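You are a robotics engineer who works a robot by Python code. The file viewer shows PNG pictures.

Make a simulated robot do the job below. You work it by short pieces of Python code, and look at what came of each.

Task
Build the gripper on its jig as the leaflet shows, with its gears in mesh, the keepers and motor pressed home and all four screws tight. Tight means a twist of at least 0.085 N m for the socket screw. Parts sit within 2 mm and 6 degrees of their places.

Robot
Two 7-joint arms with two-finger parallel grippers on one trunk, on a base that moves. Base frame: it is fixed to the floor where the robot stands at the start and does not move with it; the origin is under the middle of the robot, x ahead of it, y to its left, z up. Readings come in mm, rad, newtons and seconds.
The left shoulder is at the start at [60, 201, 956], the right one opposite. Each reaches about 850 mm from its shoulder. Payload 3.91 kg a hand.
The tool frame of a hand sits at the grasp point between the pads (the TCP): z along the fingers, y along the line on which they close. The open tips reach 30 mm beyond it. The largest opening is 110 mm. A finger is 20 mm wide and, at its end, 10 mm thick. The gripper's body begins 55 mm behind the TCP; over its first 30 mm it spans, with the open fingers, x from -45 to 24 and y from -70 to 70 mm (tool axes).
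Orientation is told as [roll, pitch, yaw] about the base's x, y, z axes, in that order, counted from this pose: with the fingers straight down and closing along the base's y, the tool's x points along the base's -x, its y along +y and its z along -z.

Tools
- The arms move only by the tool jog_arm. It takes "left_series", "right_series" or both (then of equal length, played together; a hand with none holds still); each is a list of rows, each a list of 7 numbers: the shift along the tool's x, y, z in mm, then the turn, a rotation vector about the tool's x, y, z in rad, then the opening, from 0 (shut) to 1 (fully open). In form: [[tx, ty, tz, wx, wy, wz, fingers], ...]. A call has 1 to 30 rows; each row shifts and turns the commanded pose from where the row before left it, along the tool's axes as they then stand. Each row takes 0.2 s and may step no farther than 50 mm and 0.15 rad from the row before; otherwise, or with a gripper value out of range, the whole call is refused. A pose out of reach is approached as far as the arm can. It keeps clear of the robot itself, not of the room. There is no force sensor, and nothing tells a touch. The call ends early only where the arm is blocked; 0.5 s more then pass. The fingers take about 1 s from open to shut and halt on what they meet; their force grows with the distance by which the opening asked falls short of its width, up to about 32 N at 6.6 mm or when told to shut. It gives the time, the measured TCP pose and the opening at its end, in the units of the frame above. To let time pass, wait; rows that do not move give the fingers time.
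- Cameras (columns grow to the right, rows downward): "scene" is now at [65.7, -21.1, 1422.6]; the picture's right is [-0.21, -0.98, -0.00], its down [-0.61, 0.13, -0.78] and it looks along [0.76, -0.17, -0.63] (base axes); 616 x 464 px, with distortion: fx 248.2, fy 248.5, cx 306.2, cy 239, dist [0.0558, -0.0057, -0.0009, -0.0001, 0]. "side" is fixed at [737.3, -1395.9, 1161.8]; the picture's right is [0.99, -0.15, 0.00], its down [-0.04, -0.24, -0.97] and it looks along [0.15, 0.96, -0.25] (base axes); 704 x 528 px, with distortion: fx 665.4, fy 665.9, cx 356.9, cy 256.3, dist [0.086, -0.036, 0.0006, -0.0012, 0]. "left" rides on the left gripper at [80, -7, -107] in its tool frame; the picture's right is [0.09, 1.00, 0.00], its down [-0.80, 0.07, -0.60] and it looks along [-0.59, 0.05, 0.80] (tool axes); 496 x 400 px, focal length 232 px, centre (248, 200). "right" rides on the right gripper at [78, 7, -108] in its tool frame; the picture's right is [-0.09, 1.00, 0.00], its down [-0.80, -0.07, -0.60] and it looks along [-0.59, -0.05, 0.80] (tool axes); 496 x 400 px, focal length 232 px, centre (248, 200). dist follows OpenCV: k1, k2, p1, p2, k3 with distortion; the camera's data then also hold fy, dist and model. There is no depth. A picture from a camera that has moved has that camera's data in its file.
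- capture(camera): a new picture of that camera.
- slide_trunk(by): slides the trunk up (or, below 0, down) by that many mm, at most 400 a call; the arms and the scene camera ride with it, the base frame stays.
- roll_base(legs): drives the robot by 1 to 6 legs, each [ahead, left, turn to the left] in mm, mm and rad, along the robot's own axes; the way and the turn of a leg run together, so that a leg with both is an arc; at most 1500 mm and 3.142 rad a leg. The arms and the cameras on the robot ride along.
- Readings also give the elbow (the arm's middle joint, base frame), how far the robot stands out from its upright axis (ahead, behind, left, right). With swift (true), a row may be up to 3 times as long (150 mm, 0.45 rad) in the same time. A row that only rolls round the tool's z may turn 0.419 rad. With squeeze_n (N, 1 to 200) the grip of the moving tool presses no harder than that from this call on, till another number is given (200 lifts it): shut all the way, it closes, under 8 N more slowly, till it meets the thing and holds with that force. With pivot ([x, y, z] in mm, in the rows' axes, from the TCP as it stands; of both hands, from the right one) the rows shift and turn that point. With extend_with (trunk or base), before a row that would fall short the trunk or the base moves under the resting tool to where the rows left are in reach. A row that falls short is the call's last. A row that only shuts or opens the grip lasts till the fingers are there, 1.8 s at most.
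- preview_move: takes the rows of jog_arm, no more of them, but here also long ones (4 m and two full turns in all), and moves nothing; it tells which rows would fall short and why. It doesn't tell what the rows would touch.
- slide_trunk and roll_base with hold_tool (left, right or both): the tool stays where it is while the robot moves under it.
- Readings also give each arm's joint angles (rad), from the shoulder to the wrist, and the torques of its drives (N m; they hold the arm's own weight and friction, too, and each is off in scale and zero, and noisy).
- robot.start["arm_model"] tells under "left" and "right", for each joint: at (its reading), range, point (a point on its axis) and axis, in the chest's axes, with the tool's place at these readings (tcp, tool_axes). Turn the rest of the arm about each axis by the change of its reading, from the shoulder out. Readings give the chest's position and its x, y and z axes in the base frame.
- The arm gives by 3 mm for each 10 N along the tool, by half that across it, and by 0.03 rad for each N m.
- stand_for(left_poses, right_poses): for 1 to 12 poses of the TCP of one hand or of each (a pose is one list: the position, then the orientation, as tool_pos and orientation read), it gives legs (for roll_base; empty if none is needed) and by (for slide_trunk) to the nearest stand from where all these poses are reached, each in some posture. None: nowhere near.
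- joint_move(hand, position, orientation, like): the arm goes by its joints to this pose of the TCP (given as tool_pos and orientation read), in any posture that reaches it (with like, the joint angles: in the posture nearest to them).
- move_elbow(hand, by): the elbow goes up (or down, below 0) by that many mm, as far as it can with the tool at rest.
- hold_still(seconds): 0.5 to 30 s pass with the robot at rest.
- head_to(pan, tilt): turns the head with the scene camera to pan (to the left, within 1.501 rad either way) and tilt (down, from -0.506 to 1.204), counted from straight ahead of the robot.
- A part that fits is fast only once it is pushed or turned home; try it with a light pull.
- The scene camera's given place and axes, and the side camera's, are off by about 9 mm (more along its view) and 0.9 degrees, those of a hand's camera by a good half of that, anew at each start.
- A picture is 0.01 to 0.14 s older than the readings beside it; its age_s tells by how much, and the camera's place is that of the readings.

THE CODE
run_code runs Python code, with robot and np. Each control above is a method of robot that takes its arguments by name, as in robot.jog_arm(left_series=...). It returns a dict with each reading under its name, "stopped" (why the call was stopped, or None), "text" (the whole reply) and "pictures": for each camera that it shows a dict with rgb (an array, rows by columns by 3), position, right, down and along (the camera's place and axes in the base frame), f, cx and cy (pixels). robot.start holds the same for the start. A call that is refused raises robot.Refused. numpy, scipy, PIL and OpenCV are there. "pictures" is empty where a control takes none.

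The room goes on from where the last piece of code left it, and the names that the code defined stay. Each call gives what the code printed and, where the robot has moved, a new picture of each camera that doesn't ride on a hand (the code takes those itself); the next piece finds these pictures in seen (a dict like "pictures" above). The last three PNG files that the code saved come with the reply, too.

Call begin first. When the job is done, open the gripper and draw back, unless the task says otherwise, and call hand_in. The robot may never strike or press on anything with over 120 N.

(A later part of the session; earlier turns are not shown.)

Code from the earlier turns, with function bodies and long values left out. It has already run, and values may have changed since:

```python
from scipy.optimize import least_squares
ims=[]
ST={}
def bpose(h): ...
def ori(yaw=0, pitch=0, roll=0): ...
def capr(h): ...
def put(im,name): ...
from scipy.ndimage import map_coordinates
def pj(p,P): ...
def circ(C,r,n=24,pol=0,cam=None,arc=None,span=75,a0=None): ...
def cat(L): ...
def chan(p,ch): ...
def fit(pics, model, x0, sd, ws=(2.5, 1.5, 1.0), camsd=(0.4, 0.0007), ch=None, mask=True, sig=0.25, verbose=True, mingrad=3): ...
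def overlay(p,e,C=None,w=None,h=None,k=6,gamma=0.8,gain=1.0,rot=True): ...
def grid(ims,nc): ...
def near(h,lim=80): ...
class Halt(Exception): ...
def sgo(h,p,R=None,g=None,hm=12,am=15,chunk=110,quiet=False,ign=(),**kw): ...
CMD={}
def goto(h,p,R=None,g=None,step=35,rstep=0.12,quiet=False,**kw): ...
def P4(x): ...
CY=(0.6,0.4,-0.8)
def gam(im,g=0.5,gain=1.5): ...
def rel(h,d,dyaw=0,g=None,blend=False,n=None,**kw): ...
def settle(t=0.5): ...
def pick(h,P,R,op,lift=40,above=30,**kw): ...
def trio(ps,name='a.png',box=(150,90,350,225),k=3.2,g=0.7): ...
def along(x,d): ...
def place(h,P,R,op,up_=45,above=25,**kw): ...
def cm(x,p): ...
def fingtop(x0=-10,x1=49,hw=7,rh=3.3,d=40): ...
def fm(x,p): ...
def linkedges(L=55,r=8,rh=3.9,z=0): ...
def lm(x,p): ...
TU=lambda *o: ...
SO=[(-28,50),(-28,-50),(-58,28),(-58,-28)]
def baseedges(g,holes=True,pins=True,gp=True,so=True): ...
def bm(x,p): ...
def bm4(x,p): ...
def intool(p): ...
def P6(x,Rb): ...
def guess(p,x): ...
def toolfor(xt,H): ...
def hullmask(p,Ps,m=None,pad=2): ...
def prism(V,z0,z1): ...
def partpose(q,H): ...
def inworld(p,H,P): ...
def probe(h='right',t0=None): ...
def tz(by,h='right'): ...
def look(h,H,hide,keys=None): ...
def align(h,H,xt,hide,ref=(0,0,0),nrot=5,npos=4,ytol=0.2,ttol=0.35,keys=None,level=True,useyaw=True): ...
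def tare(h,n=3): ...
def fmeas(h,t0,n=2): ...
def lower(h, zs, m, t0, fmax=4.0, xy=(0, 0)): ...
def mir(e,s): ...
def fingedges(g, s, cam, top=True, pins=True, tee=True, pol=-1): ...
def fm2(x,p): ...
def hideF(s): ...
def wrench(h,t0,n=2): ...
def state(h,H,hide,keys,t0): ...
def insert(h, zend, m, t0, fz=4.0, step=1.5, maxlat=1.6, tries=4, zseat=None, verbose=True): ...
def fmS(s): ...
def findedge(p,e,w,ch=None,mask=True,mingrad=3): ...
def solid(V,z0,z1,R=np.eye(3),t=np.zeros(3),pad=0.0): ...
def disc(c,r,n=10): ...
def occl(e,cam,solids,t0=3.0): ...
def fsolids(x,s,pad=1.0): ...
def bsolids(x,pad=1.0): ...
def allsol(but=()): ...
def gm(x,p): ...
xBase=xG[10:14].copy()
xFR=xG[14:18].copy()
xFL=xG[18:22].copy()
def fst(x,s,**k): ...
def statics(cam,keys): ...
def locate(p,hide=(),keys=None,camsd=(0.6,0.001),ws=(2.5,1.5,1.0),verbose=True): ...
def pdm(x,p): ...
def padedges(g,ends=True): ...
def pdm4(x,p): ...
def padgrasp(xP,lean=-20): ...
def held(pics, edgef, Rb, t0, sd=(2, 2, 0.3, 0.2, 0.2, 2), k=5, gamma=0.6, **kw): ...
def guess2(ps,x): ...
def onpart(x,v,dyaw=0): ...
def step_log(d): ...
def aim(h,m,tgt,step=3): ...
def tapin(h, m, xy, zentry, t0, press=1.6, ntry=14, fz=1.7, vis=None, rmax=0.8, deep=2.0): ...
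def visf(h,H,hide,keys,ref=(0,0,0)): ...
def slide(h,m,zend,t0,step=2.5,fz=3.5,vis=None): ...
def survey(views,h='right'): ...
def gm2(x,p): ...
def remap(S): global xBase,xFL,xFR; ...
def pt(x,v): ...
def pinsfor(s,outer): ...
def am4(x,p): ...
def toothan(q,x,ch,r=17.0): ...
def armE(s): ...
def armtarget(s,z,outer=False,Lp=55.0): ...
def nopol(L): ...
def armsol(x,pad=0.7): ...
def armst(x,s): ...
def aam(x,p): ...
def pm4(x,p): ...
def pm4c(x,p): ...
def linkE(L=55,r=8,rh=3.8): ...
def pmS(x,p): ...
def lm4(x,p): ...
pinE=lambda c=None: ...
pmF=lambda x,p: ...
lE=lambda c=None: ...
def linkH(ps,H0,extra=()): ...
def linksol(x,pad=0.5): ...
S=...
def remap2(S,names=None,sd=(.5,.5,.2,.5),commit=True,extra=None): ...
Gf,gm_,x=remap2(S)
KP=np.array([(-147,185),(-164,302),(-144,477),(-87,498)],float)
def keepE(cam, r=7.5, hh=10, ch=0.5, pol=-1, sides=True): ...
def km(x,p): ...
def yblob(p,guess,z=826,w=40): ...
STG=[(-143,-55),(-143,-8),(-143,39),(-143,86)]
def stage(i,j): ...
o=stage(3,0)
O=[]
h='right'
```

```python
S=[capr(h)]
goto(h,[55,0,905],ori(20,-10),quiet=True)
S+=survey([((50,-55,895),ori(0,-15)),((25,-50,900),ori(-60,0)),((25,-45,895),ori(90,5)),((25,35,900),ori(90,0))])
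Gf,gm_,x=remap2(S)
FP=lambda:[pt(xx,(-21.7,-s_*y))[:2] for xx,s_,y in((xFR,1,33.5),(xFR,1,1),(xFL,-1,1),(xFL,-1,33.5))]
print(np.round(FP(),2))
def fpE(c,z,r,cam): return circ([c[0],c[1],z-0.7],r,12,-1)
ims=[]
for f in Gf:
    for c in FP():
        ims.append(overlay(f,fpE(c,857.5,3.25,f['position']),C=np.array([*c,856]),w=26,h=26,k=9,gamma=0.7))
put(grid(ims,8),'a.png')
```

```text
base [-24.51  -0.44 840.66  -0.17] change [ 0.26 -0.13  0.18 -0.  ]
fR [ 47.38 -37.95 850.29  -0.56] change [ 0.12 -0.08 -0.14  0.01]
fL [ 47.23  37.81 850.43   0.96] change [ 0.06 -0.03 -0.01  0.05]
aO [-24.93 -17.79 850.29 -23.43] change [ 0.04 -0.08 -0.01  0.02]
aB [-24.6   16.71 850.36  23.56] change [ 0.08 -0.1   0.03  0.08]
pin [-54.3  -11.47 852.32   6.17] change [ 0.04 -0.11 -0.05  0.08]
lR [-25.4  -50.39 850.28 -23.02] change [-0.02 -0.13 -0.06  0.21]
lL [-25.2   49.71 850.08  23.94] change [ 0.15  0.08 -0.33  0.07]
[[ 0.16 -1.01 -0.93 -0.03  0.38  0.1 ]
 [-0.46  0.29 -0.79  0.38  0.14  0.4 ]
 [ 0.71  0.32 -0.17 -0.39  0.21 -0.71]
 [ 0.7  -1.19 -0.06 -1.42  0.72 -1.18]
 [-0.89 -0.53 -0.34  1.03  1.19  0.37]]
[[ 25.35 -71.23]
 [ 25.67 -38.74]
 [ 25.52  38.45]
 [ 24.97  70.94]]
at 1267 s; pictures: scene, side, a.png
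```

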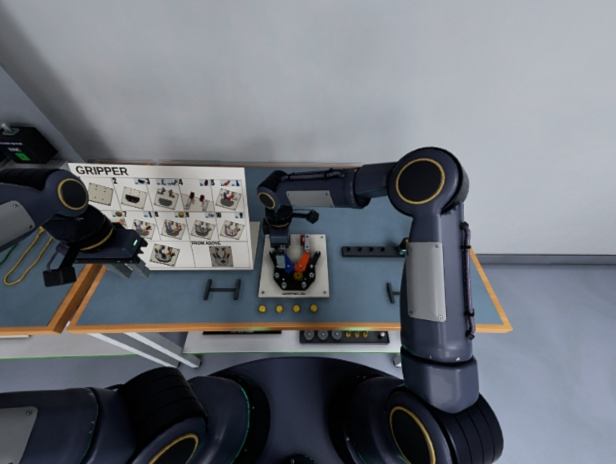

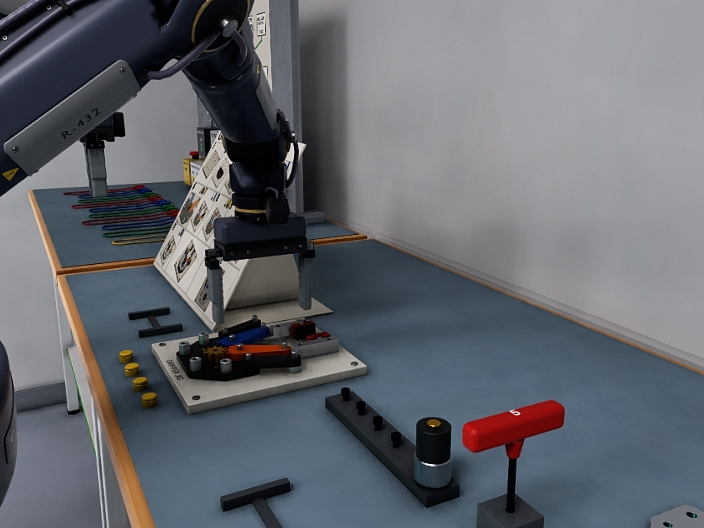

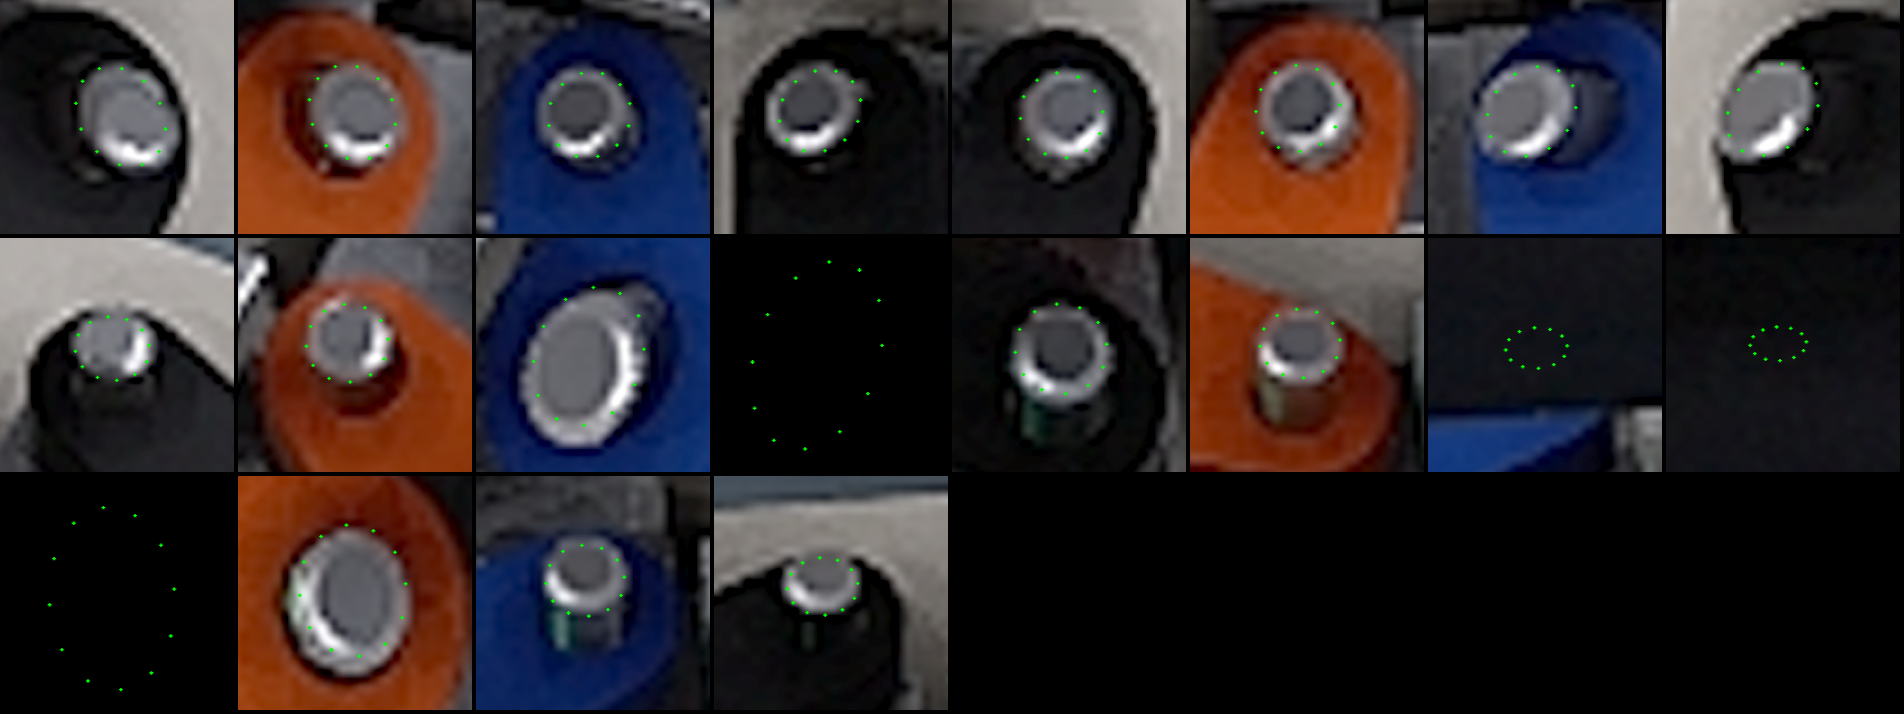

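```python
def fpm(x,p): return cat([circ([x[2*i],x[2*i+1],x[8]],x[9],16,0) for i in range(4)])
xfp,Gp,D=fit(Gf,fpm,[*np.ravel(FP()),857.2,3.4],[.6]*8+[1,.3],ws=(1.2,1.0,0.8),camsd=None,ch=(0,0.3,0.7))
FPm=xfp[:8].reshape(4,2);print((FPm-np.array(FP())).round(2))
ims=[]
for f in Gf:
    for c in FPm:
        ims.append(overlay(f,circ([*c,xfp[8]],xfp[9],12),C=np.array([*c,856]),w=26,h=26,k=9,gamma=0.7))
put(grid(ims,8),'a.png')
sgo(h,[0,-20,905],ori(45,0),quiet=True)
S=survey([((-110,-30,900),ori(0,0)),((-135,-30,885),ori(0,5)),((-125,-30,895),ori(70,0)),((-120,40,895),ori(0,0))]);near(h)
Qk=[locate(p) for p in S]
def km4(x,p): return cat([km([x[2*i],x[2*i+1],x[8],x[9]],p) for i in range(4)])
g=[np.mean([yblob(f,s_)[:2] for f in (Qk[0],Qk[3])],0) for s_ in STG];print(np.round(g,1))
xk4,Fk,D=fit(Qk,km4,[*np.ravel(g),11,7.8],[2]*8+[2,1],ws=(3,2,1.2),ch=CY,camsd=(0.2,0.0005))
put(grid([overlay(f,km([*xk4[2*i:2*i+2],*xk4[8:]],f),C=np.array([*xk4[2*i:2*i+2],826]),k=9,w=46,h=46,gamma=0.7) for f in Fk[:2] for i in range(4)],4),'b.png')
```

```text
fit n 255 med 0.162 inl 0.81 
 x [ 25.49 -71.64  25.76 -39.14  25.63  39.05  25.05  71.53 856.96   3.35] 
 sd [0.04 0.04 0.03 0.03 0.03 0.04 0.04 0.06 0.06 0.01]
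[[ 0.14 -0.4 ]
 [ 0.09 -0.4 ]
 [ 0.11  0.6 ]
 [ 0.08  0.59]]
 arm {} hand {} elbow [-207. -164. 1323.] chest z 1045.9
 located: n 265 med 0.2 shift [-0.57 -0.47  0.28] [-0.   0.8  0.7]
 located: n 126 med 0.22 shift [-0.87  0.38  0.36] [0.2 0.2 0.3]
 located: n 297 med 0.15 shift [-0.49 -0.75  0.14] [0.1 1.  0.4]
 located: n 168 med 0.2 shift [-0.12  0.12  0.62] [ 1.5  0.4 -0.9]
[[-141.5  -57.4]
 [-142.9   -8.6]
 [-144.4   39.1]
 [-144.    87. ]]
fit n 473 med 0.129 inl 0.84 
 x [-141.97  -55.67 -143.21   -8.09 -144.62   38.98 -144.05   86.34   11.38    7.82] 
 sd [0.11 0.11 0.11 0.11 0.11 0.11 0.11 0.13 0.1  0.02]
at 1280 s; pictures: scene, side, a.png, b.png
```

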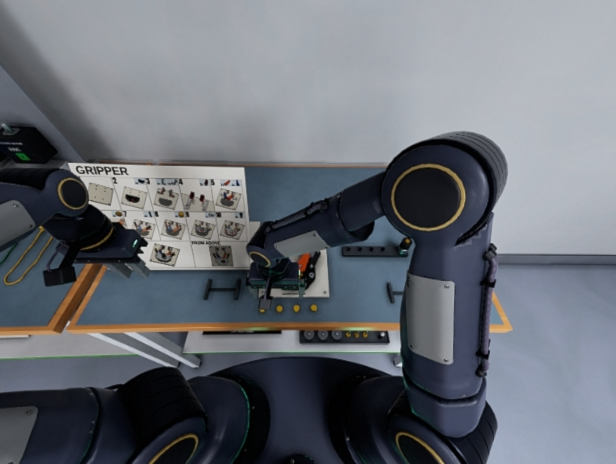

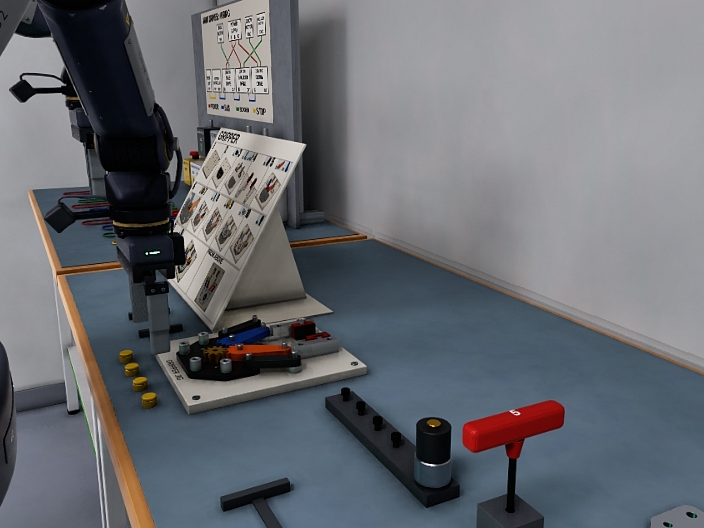

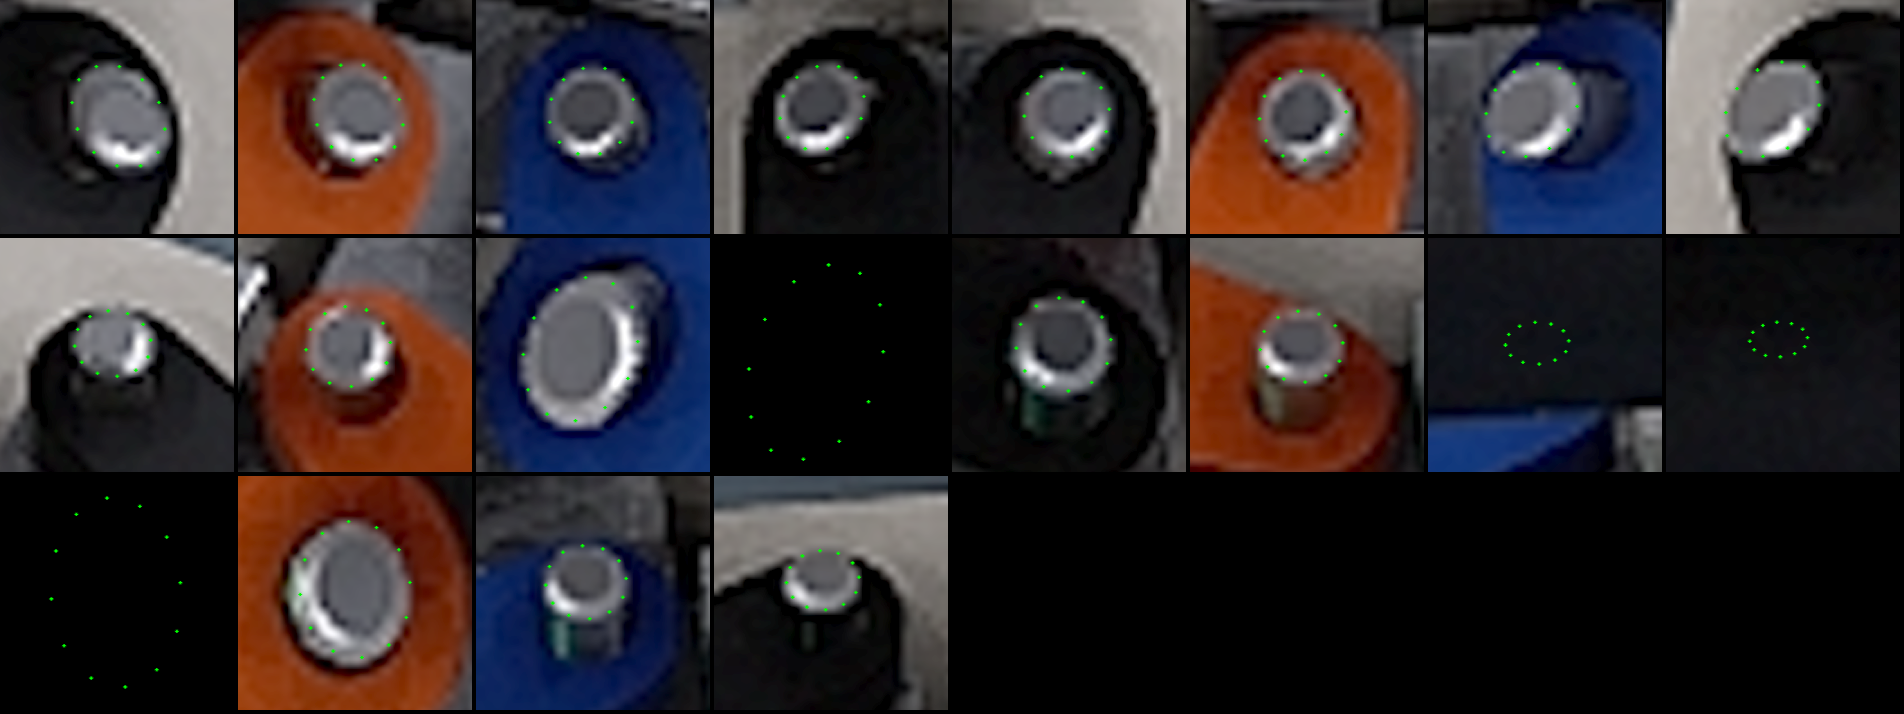

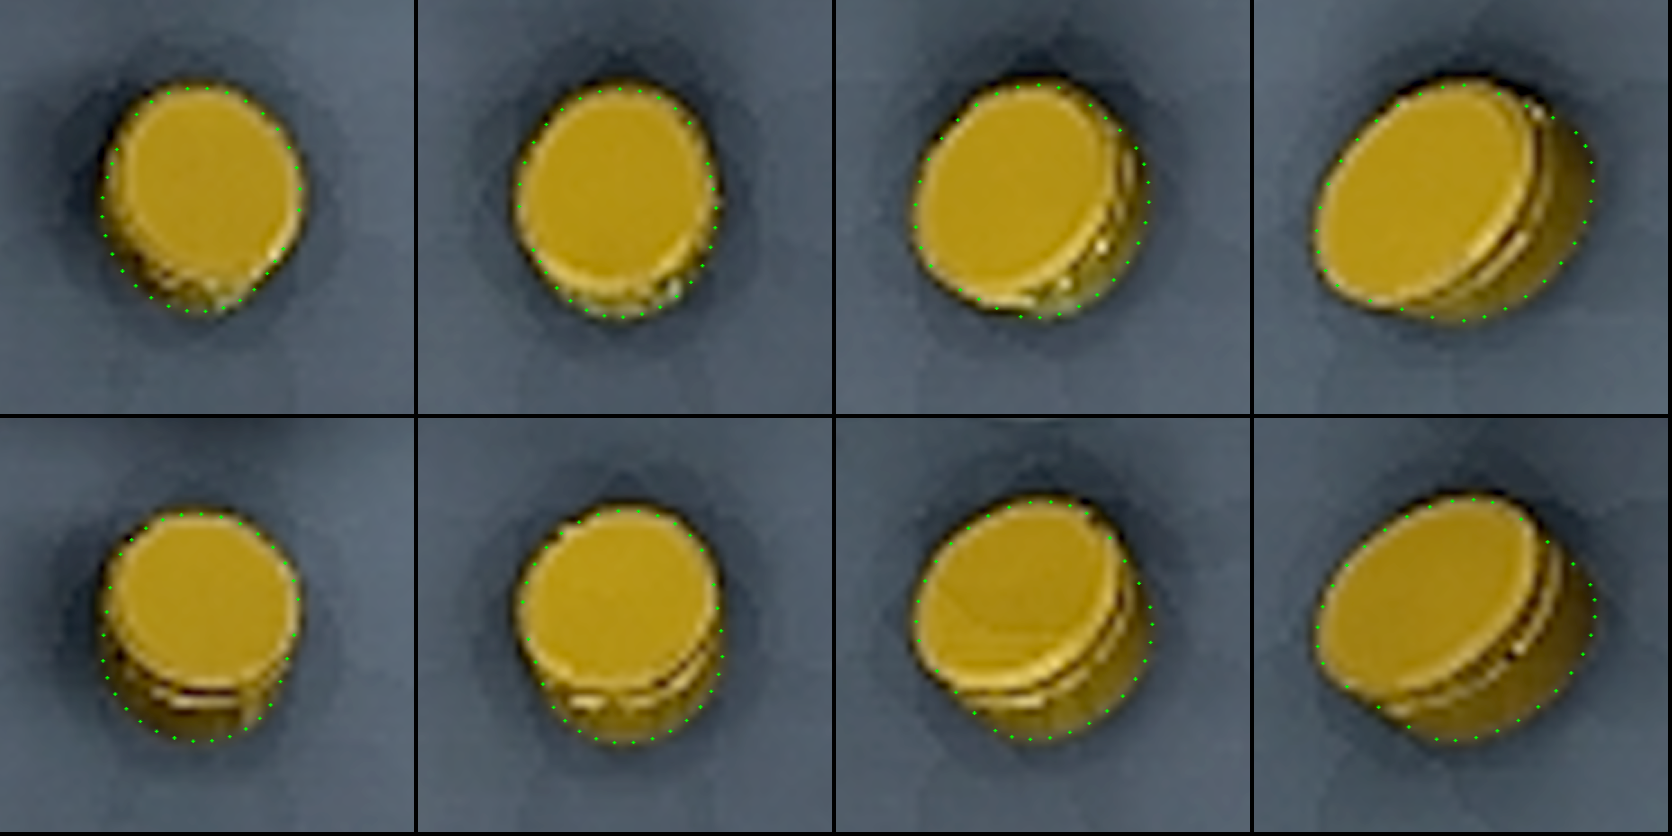

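```python
KH,KR=xk4[8],xk4[9];KS=xk4[:8].reshape(4,2)
def kE(cam): return [circ([0,0,-0.5],KR,13,-1,cam,'far',60),circ([0,0,-KH+0.2],KR,13,-1,cam,'near',55)]
hideK=[prism(disc((0,0),9,12),-KH,0)]
def pickK(j):
    sgo(h,[*KS[j],895],ori(0,0),g=36/110,quiet=True)
    ps=pick(h,[*KS[j],853.3],ori(0,0),36,lift=55)
    xk=[*KS[j],820+KH,0]
    ql=[locate(p,verbose=True) for p in ps[:2]]
    Ha=guess2(ps,xk);Hb=guess2(ql,xk);print('fk',Ha[1].round(2),'jig',Hb[1].round(2))
    H0=(Hb[0],(Ha[1]+Hb[1])/2)
    H1,_=held([ps[0]],lambda c:keepE(c,KR,KH),H0[0],H0[1],sd=(1.5,1.5,0.01,0.01,0.01,0.01),ch=CY,verbose=False)
    H,im=held(ps[1:],kE,H0[0],H0[1],sd=(1.5,1.5,0.01,0.01,0.01,0.01),ch=CY,k=9,verbose=False);print('before',H1[1].round(2),'held',H[1].round(2))
    return ps,H,im
ps,H,im=pickK(0);put(im,'b.png');trio(ps,box=(170,80,330,230),k=3.8,g=0.8)
def overpin(i,H,yaw,z=874):
    xt=[*FPm[i],z,yaw];Pt,Rt=toolfor(xt,H)
    sgo(h,[-40,np.clip(Pt[1],-60,20),Pt[2]+14],Rt,quiet=True);sgo(h,Pt+[0,0,10],Rt,quiet=True);goto(h,Pt,Rt,quiet=True);settle();near(h);return xt
xt=overpin(0,H,30)
q,t,e,R=look(h,H,hideK);print(t.round(2),e.round(2),len(q['_e'][0]))
Hn,im=held([q],kE,H[0],H[1],sd=(1.5,1.5,0.01,0.01,0.01,0.01),ch=CY,k=9);print(Hn[1].round(2))
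put(overlay(q,q['_e'],k=4),'c.png')
```

```text
width 14.8 f [-0.1  1.2  1.9] dev [ 0.4 -0.2  0.6]
 arm {} hand {} elbow [-209. -200. 1329.] chest z 1045.5
lifted, width 14.8
 located: n 58 med 0.13 shift [-0.16 -0.14 -0.27] [ 0.9  0.  -1.4]
 located: n 56 med 0.18 shift [-0.17 -0.26 -0.61] [ 0.1  0.1 -0.7]
fk [ 0.19  0.59 22.34] jig [ 0.02  0.78 21.9 ]
before [-0.43  1.29 22.12] held [-0.76 -0.13 22.12]
 arm {} hand {} elbow [-156. -252. 1286.] chest z 1045.7
[ 25.62 -72.94 873.58] [29.66 -0.17 -0.2 ] 482
fit n 15 med 0.091 inl 0.67 
 x [-0.22 -0.06 -0.    0.   -0.    0.  ] 
 sd [0.07 0.14 0.01 0.01 0.01 0.01]
[-0.54 -0.19 22.12]
at 1292 s; pictures: scene, side, b.png, a.png, c.png
```

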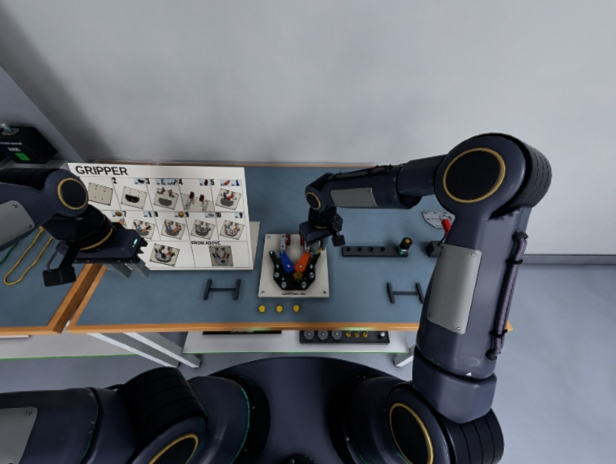

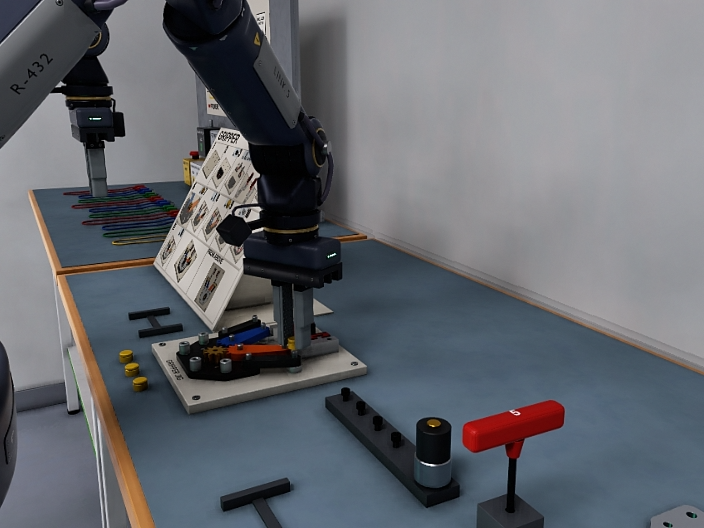

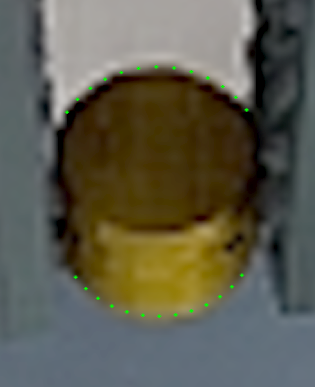

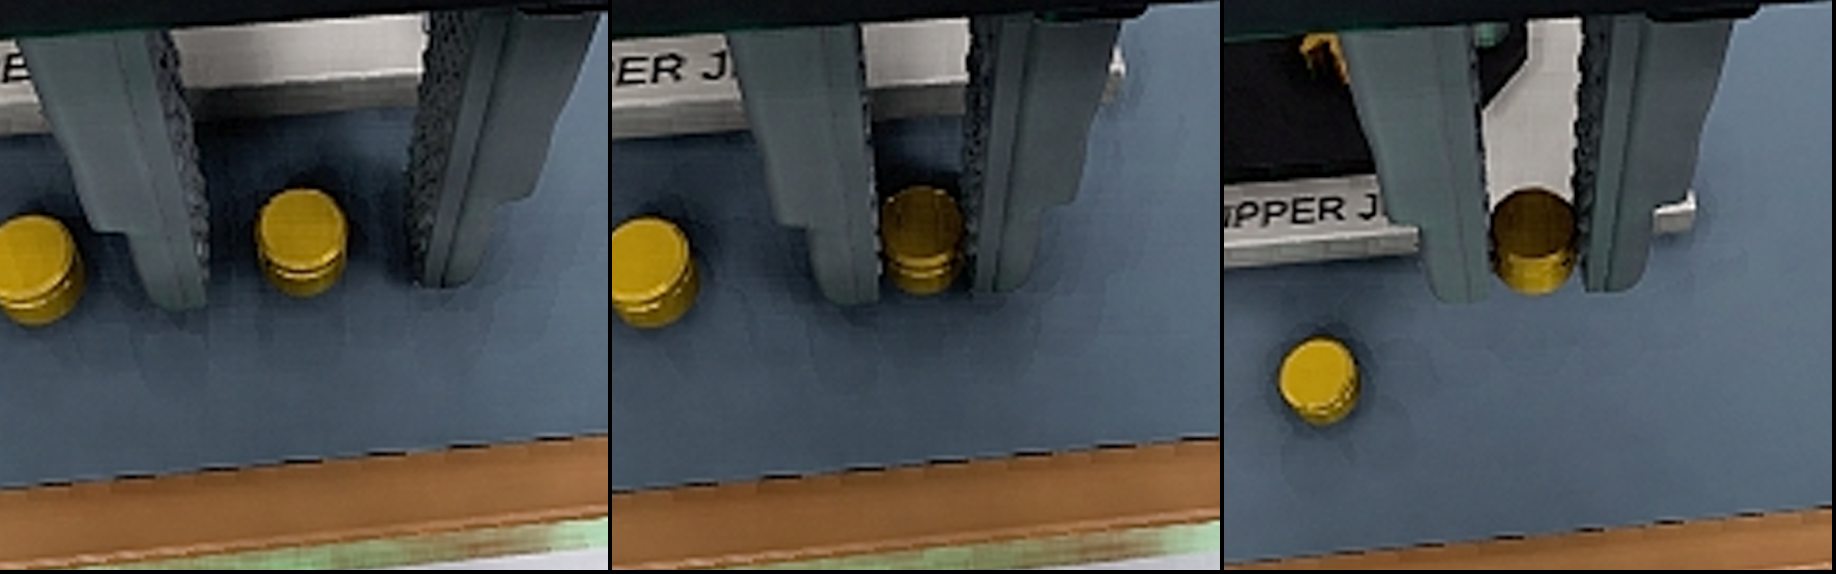

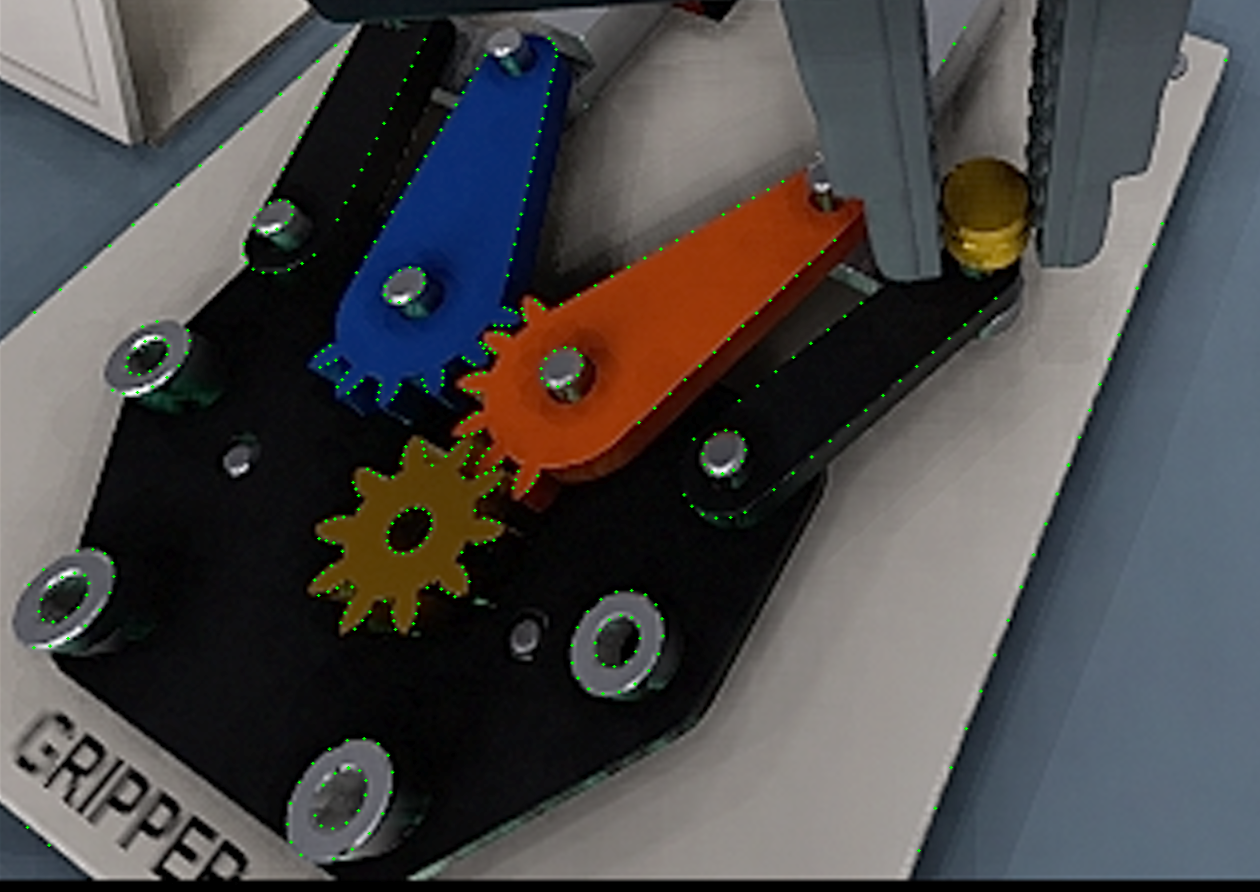

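```python
H=(H[0],np.array([-0.58,-0.12,22.12]))
xt=[*FPm[0],872.5,30]
q,m,d=align(h,H,xt,hideK,useyaw=False)
t0=tare(h);vs=visf(h,H,hideK,None)
aim(h,m,[*FPm[0],871.0])
r_=slide(h,m,861.0,t0,vis=vs,fz=4,step=1.3);print(r_)
q,t,e,R=look(h,H,hideK);put(gam(overlay(q,None,C=t,w=110,h=90,k=9),0.7,1.3),'a.png')
```

```text
off [ 0.04  1.34 -1.12] yaw 0 tilt [-0.17 -0.2 ] n 489
 mean off [-0.12 -0.06 -0.  ] scatter [0.28 0.2  0.14] last [-0.59 -0.3  -0.01] yaw [29.68 -0.18 -0.23]
  aim z 869.7 f [ 0.1  0.  -0.1] [ 25.66 -72.36 870.12]
  aim z 868.4 f [ 0.1 -0.  -0.2] [ 25.42 -72.06 868.7 ]
  aim z 867.1 f [ 0.   0.1 -0. ] [ 25.27 -72.18 867.29]
  aim z 865.8 f [ 0.4  0.2 -0.5] [ 24.98 -71.9  865.97]
  aim z 864.5 f [ 0.2 -0.2 -0.3] [ 25.63 -71.6  864.78]
  aim z 863.2 f [ 0.2 -0.1 -0.4] [ 25.55 -71.97 864.02]
  aim z 861.9 f [ 0.2 -0.2 -0.4] [ 25.37 -71.42 862.33]
  aim z 861.0 f [ 0.2  0.  -0.1] [ 25.21 -71.81 861.64]
end
at 1311 s; pictures: scene, side, a.png
```

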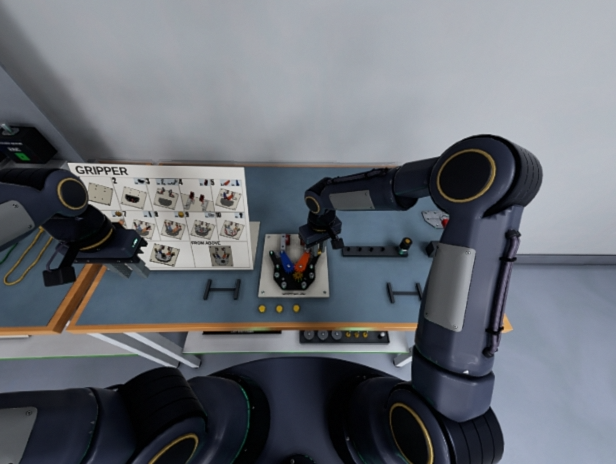

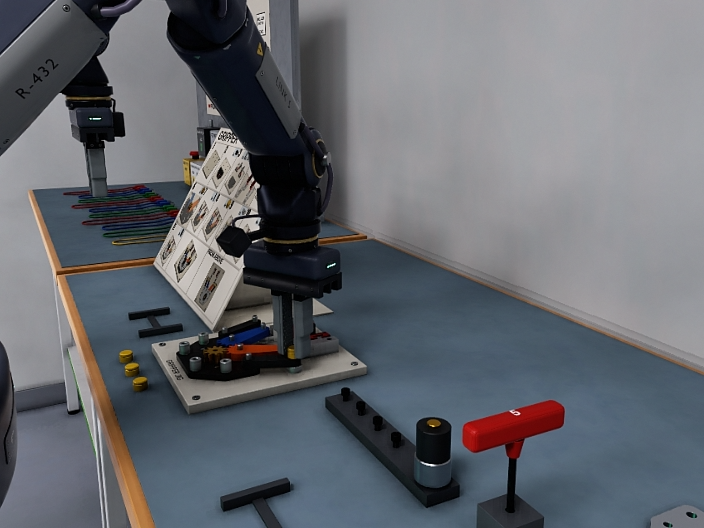

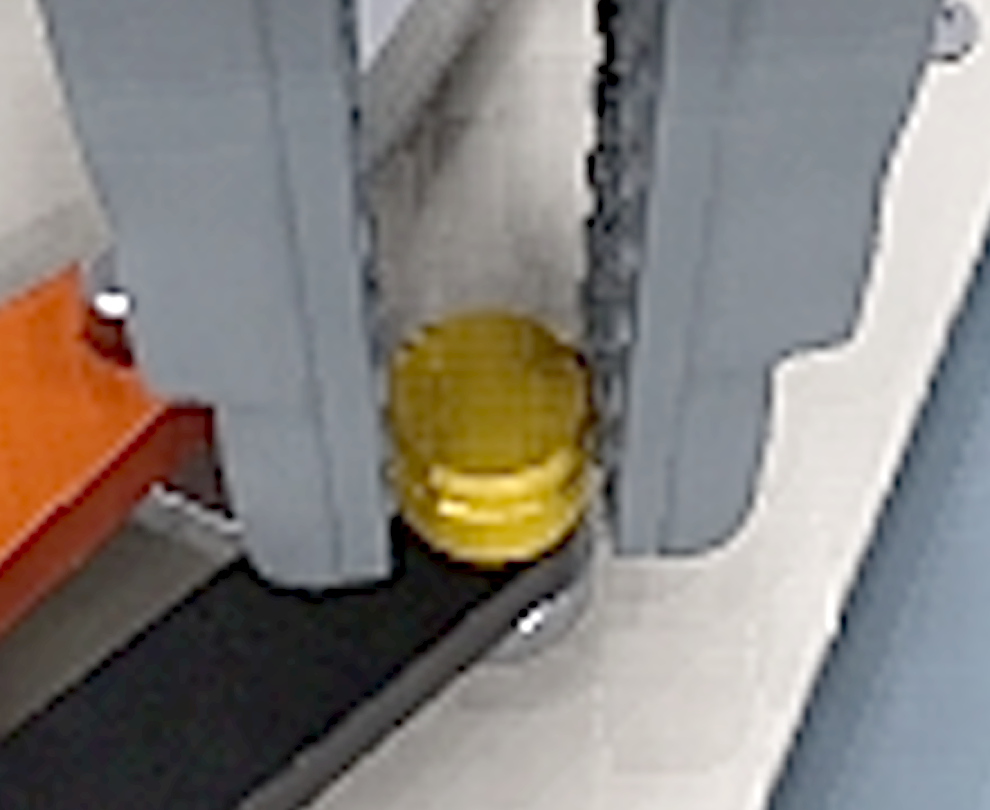

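```python
def press(h,t0,vs,fmax,step=1.0,nmax=14,H=None,ef=None,ch=None):
    for i in range(nmax):
        rel(h,[0,0,-step],step=1.5);f_=fmeas(h,t0);s_=vs() if vs else np.zeros(3)
        ex=''
        if ef is not None:
            Hn,_=held([capr(h)],ef,H[0],H[1],sd=(0.01,0.3,2,0.01,0.01,0.01),ch=ch,verbose=False);ex=(Hn[1]-H[1]).round(2)
        print('  cmd z',CMD[h][0][2].round(1),'f',f_.round(1),s_.round(2),ex,'w',ST[h+'_width'])
        if f_[2]>fmax: break
press(h,t0,vs,14,H=H,ef=kE,ch=CY)
q,t,e,R=look(h,H,hideK);put(gam(overlay(q,None,C=t,w=110,h=90,k=9),0.7,1.3),'a.png')
```

```text
cmd z 882.0 f [-0.2 -0.2  3.9] [ 25.38 -71.68 861.6 ] [-0.   -0.18 -0.09] w 14.8
  cmd z 881.0 f [-1.4 -0.   6.6] [ 25.48 -71.68 861.6 ] [ 0.   -0.15 -0.17] w 14.8
  cmd z 880.0 f [-1.8 -0.2  8.6] [ 25.56 -71.7  861.57] [ 0.   -0.15 -0.16] w 14.8
  cmd z 879.0 f [-2.1 -0.3  8.9] [ 25.61 -71.72 861.56] [-0.   -0.19 -0.09] w 14.8
  cmd z 878.0 f [-2.4 -2.5 11. ] [ 25.61 -71.68 861.62] [-0.   -0.16 -0.07] w 14.8
  cmd z 877.0 f [-2.9 -3.1 13.3] [ 25.58 -71.65 861.58] [-0.   -0.18 -0.08] w 14.8
  cmd z 876.0 f [-3.1 -3.4 15.7] [ 25.55 -71.61 861.54] [ 0.   -0.18 -0.14] w 14.8
at 1321 s; pictures: scene, side, a.png
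```

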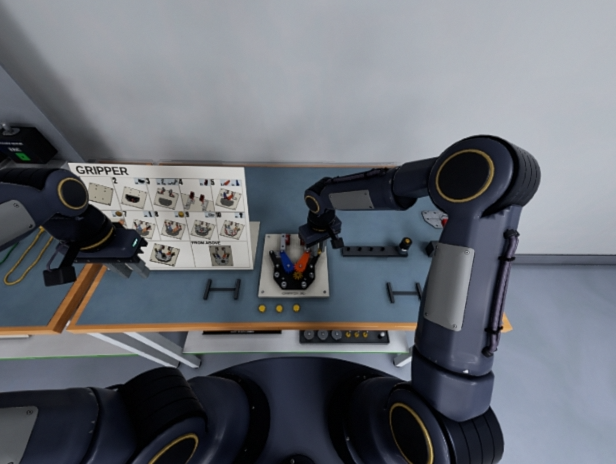

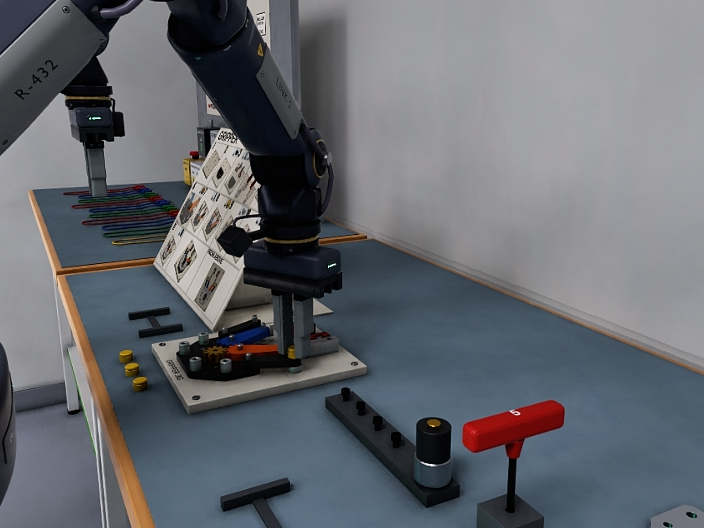

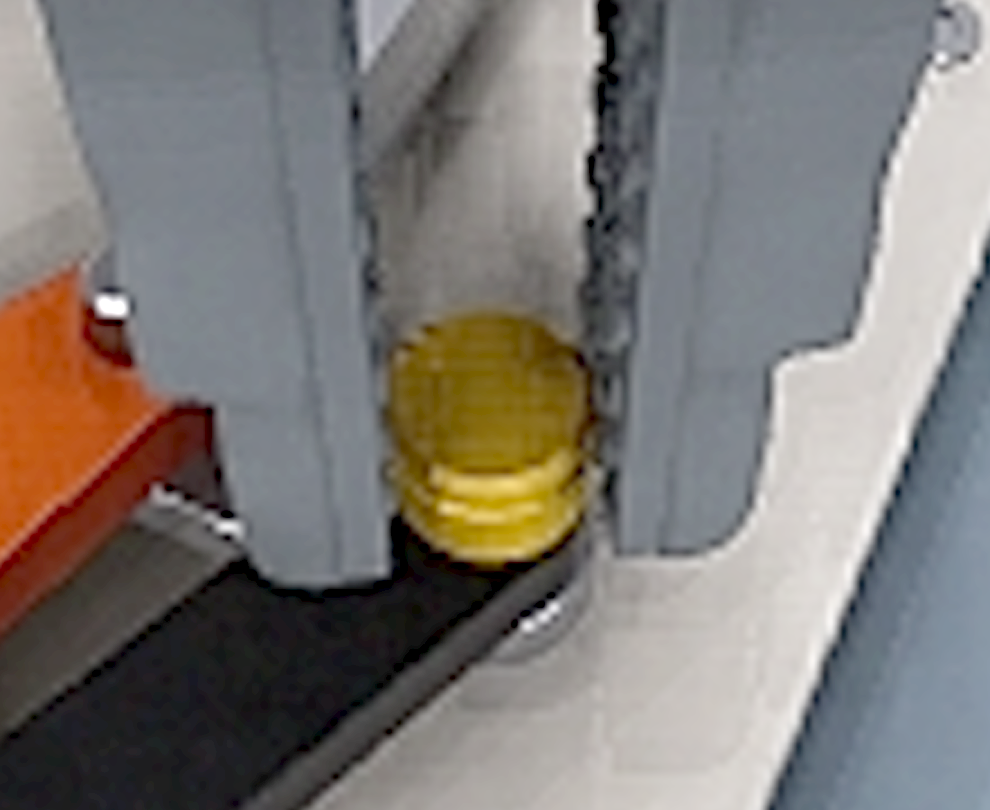

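```python
rel(h,[0,0,7],step=2);print(fmeas(h,t0).round(1),vs().round(2));qa=look(h,H,hideK)[0]
for i in range(2):
    rel(h,[0,0,1.3],step=2);print(fmeas(h,t0,3).round(1),vs().round(2))
qb,t,e,R=look(h,H,hideK,['jig','base','pin','fL','aB'])
put(grid([gam(overlay(q_,None,C=q_['ftp']+q_['ftR']@H[1],w=110,h=90,k=8),0.7,1.3) for q_ in(qa,qb)],2),'a.png')
```

```text
[0.5 0.9 1. ] [ 25.56 -71.87 861.73]
[-1.1 -0.6 -0.8] [ 25.83 -71.89 861.94]
[-0.2 -0.4 -1.2] [ 25.68 -71.68 862.91]
at 1327 s; pictures: scene, side, a.png
```

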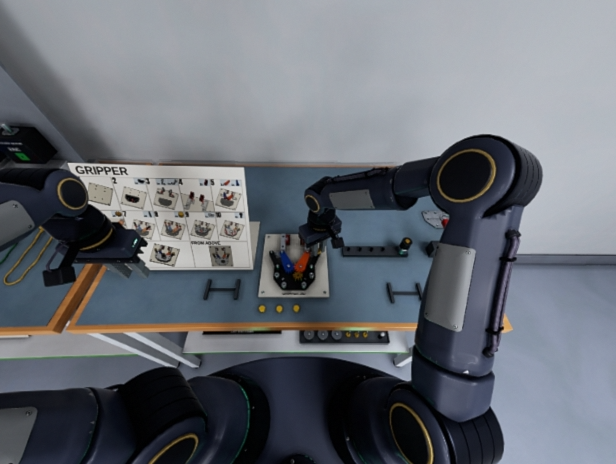

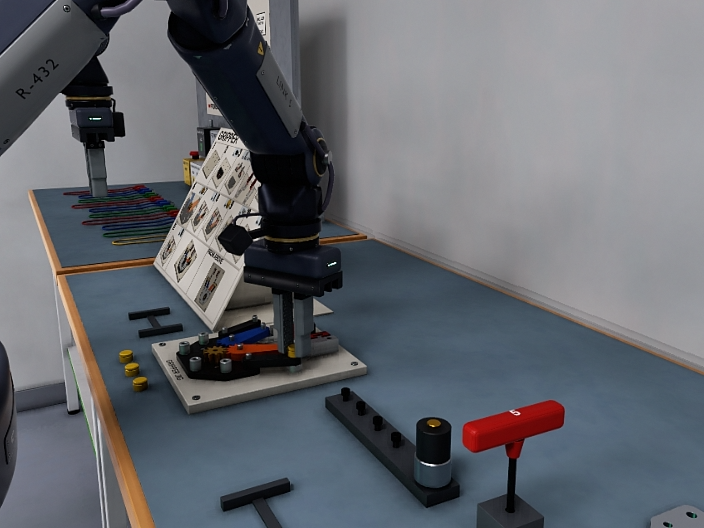

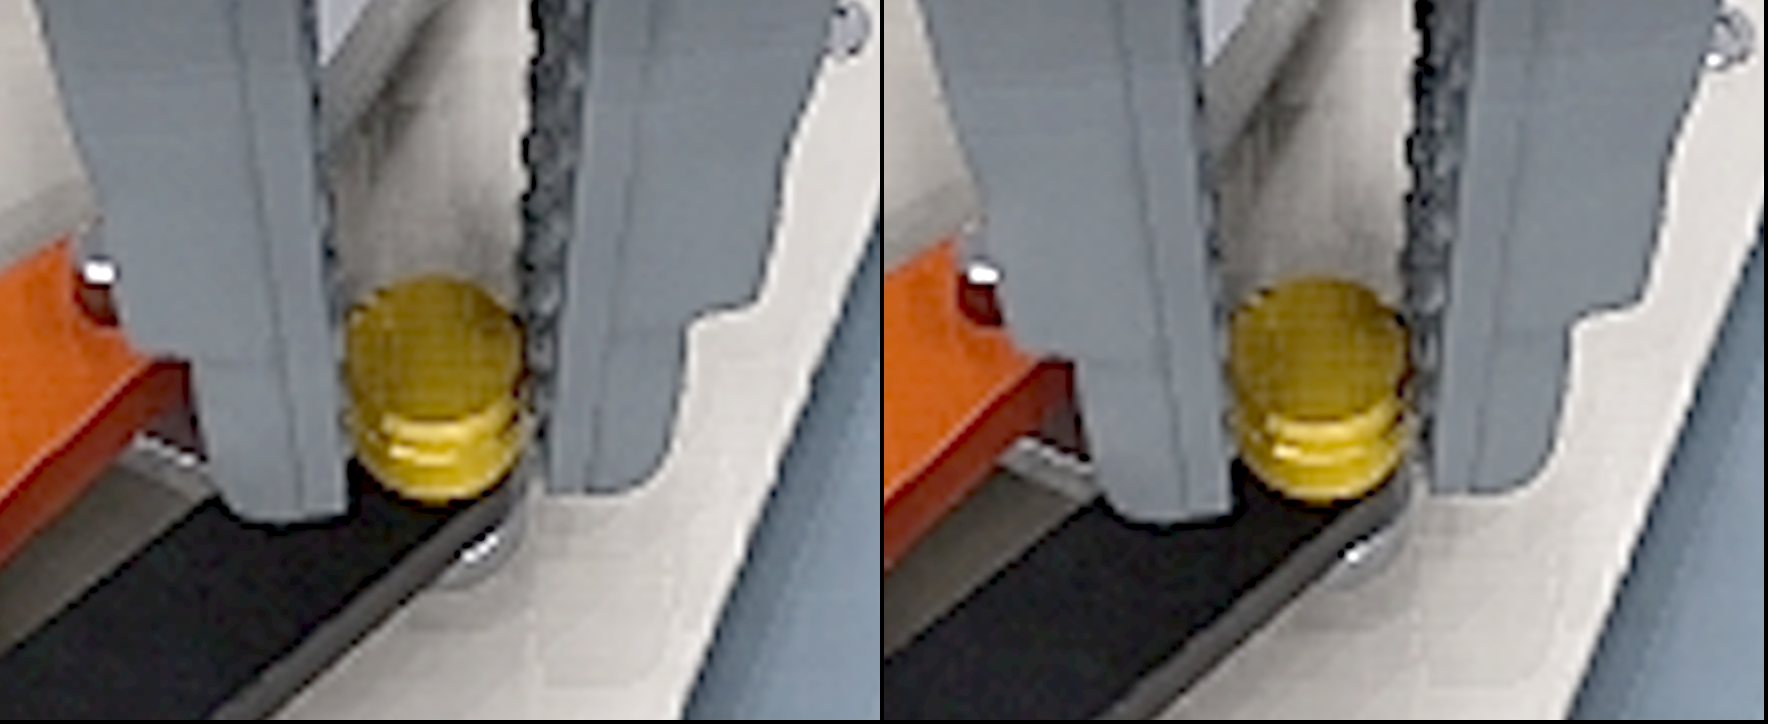

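```python
def pshift(qa,qb,P,r=7):
    uv=pj(qa,np.array(P,float));A=chan(qa,None);Bm=chan(qb,None);g=np.mgrid[-r:r+1,-r:r+1].reshape(2,-1)
    a=map_coordinates(A,[uv[1]+g[0],uv[0]+g[1]],order=3,prefilter=False)
    def rs(x): return map_coordinates(Bm,[uv[1]+g[0]+x[1],uv[0]+g[1]+x[0]],order=3,prefilter=False)*x[2]+x[3]-a
    s=least_squares(rs,[0,0,1,0],loss='soft_l1',f_scale=5);return s.x[:2].round(2),(pj(qb,np.array(P,float))-uv).round(2)
for nm,P in(('foot edge',[16.5,-55,838]),('foot end',[19,-77,836]),('link pivot',[-24.7,-50.4,856]),('post',[*pt(xBase,SO[0])[:2],853])):
    print(nm,'seen / expected if it stayed',*pshift(qa,qb,P,5))
rel(h,[0,0,1.3],step=2);print(fmeas(h,t0,3).round(1));qb,t,e,R=look(h,H,hideK,['jig','base','pin','fL','aB']);print(t.round(2))
for nm,P in(('foot edge',[16.5,-55,838]),('foot end',[19,-77,836]),('link pivot',[-24.7,-50.4,856]),('post',[*pt(xBase,SO[0])[:2],853])):
    print(nm,'seen / expected if it stayed',*pshift(qa,qb,P,5))
put(grid([gam(overlay(q_,None,C=q_['ftp']+q_['ftR']@H[1],w=110,h=90,k=8),0.7,1.3) for q_ in(qa,qb)],2),'a.png')
rel(h,[0,0,-4.4],step=1.5);print(fmeas(h,t0).round(1),vs().round(2))
```

```text
foot edge seen / expected if it stayed [ 0.   -0.03] [-0.31 -1.18]
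foot end seen / expected if it stayed [ 0.24 -0.11] [-0.15 -1.15]
link pivot seen / expected if it stayed [-0.89 -1.27] [-0.77 -1.28]
post seen / expected if it stayed [-1.48 -1.3 ] [-1.52 -1.23]
[ 0.1 -0.2 -1.4]
[ 25.65 -72.04 864.23]
foot edge seen / expected if it stayed [ 0.02 -0.06] [ 0.   -1.35]
foot end seen / expected if it stayed [ 0.24 -0.13] [ 0.34 -1.28]
link pivot seen / expected if it stayed [-0.86 -1.05] [-0.67 -1.19]
post seen / expected if it stayed [-2.51 -1.33] [-2.44 -1.29]
[-2.3 -0.6  3. ] [ 25.87 -71.98 861.62]
at 1330 s; pictures: scene, side, a.png
```

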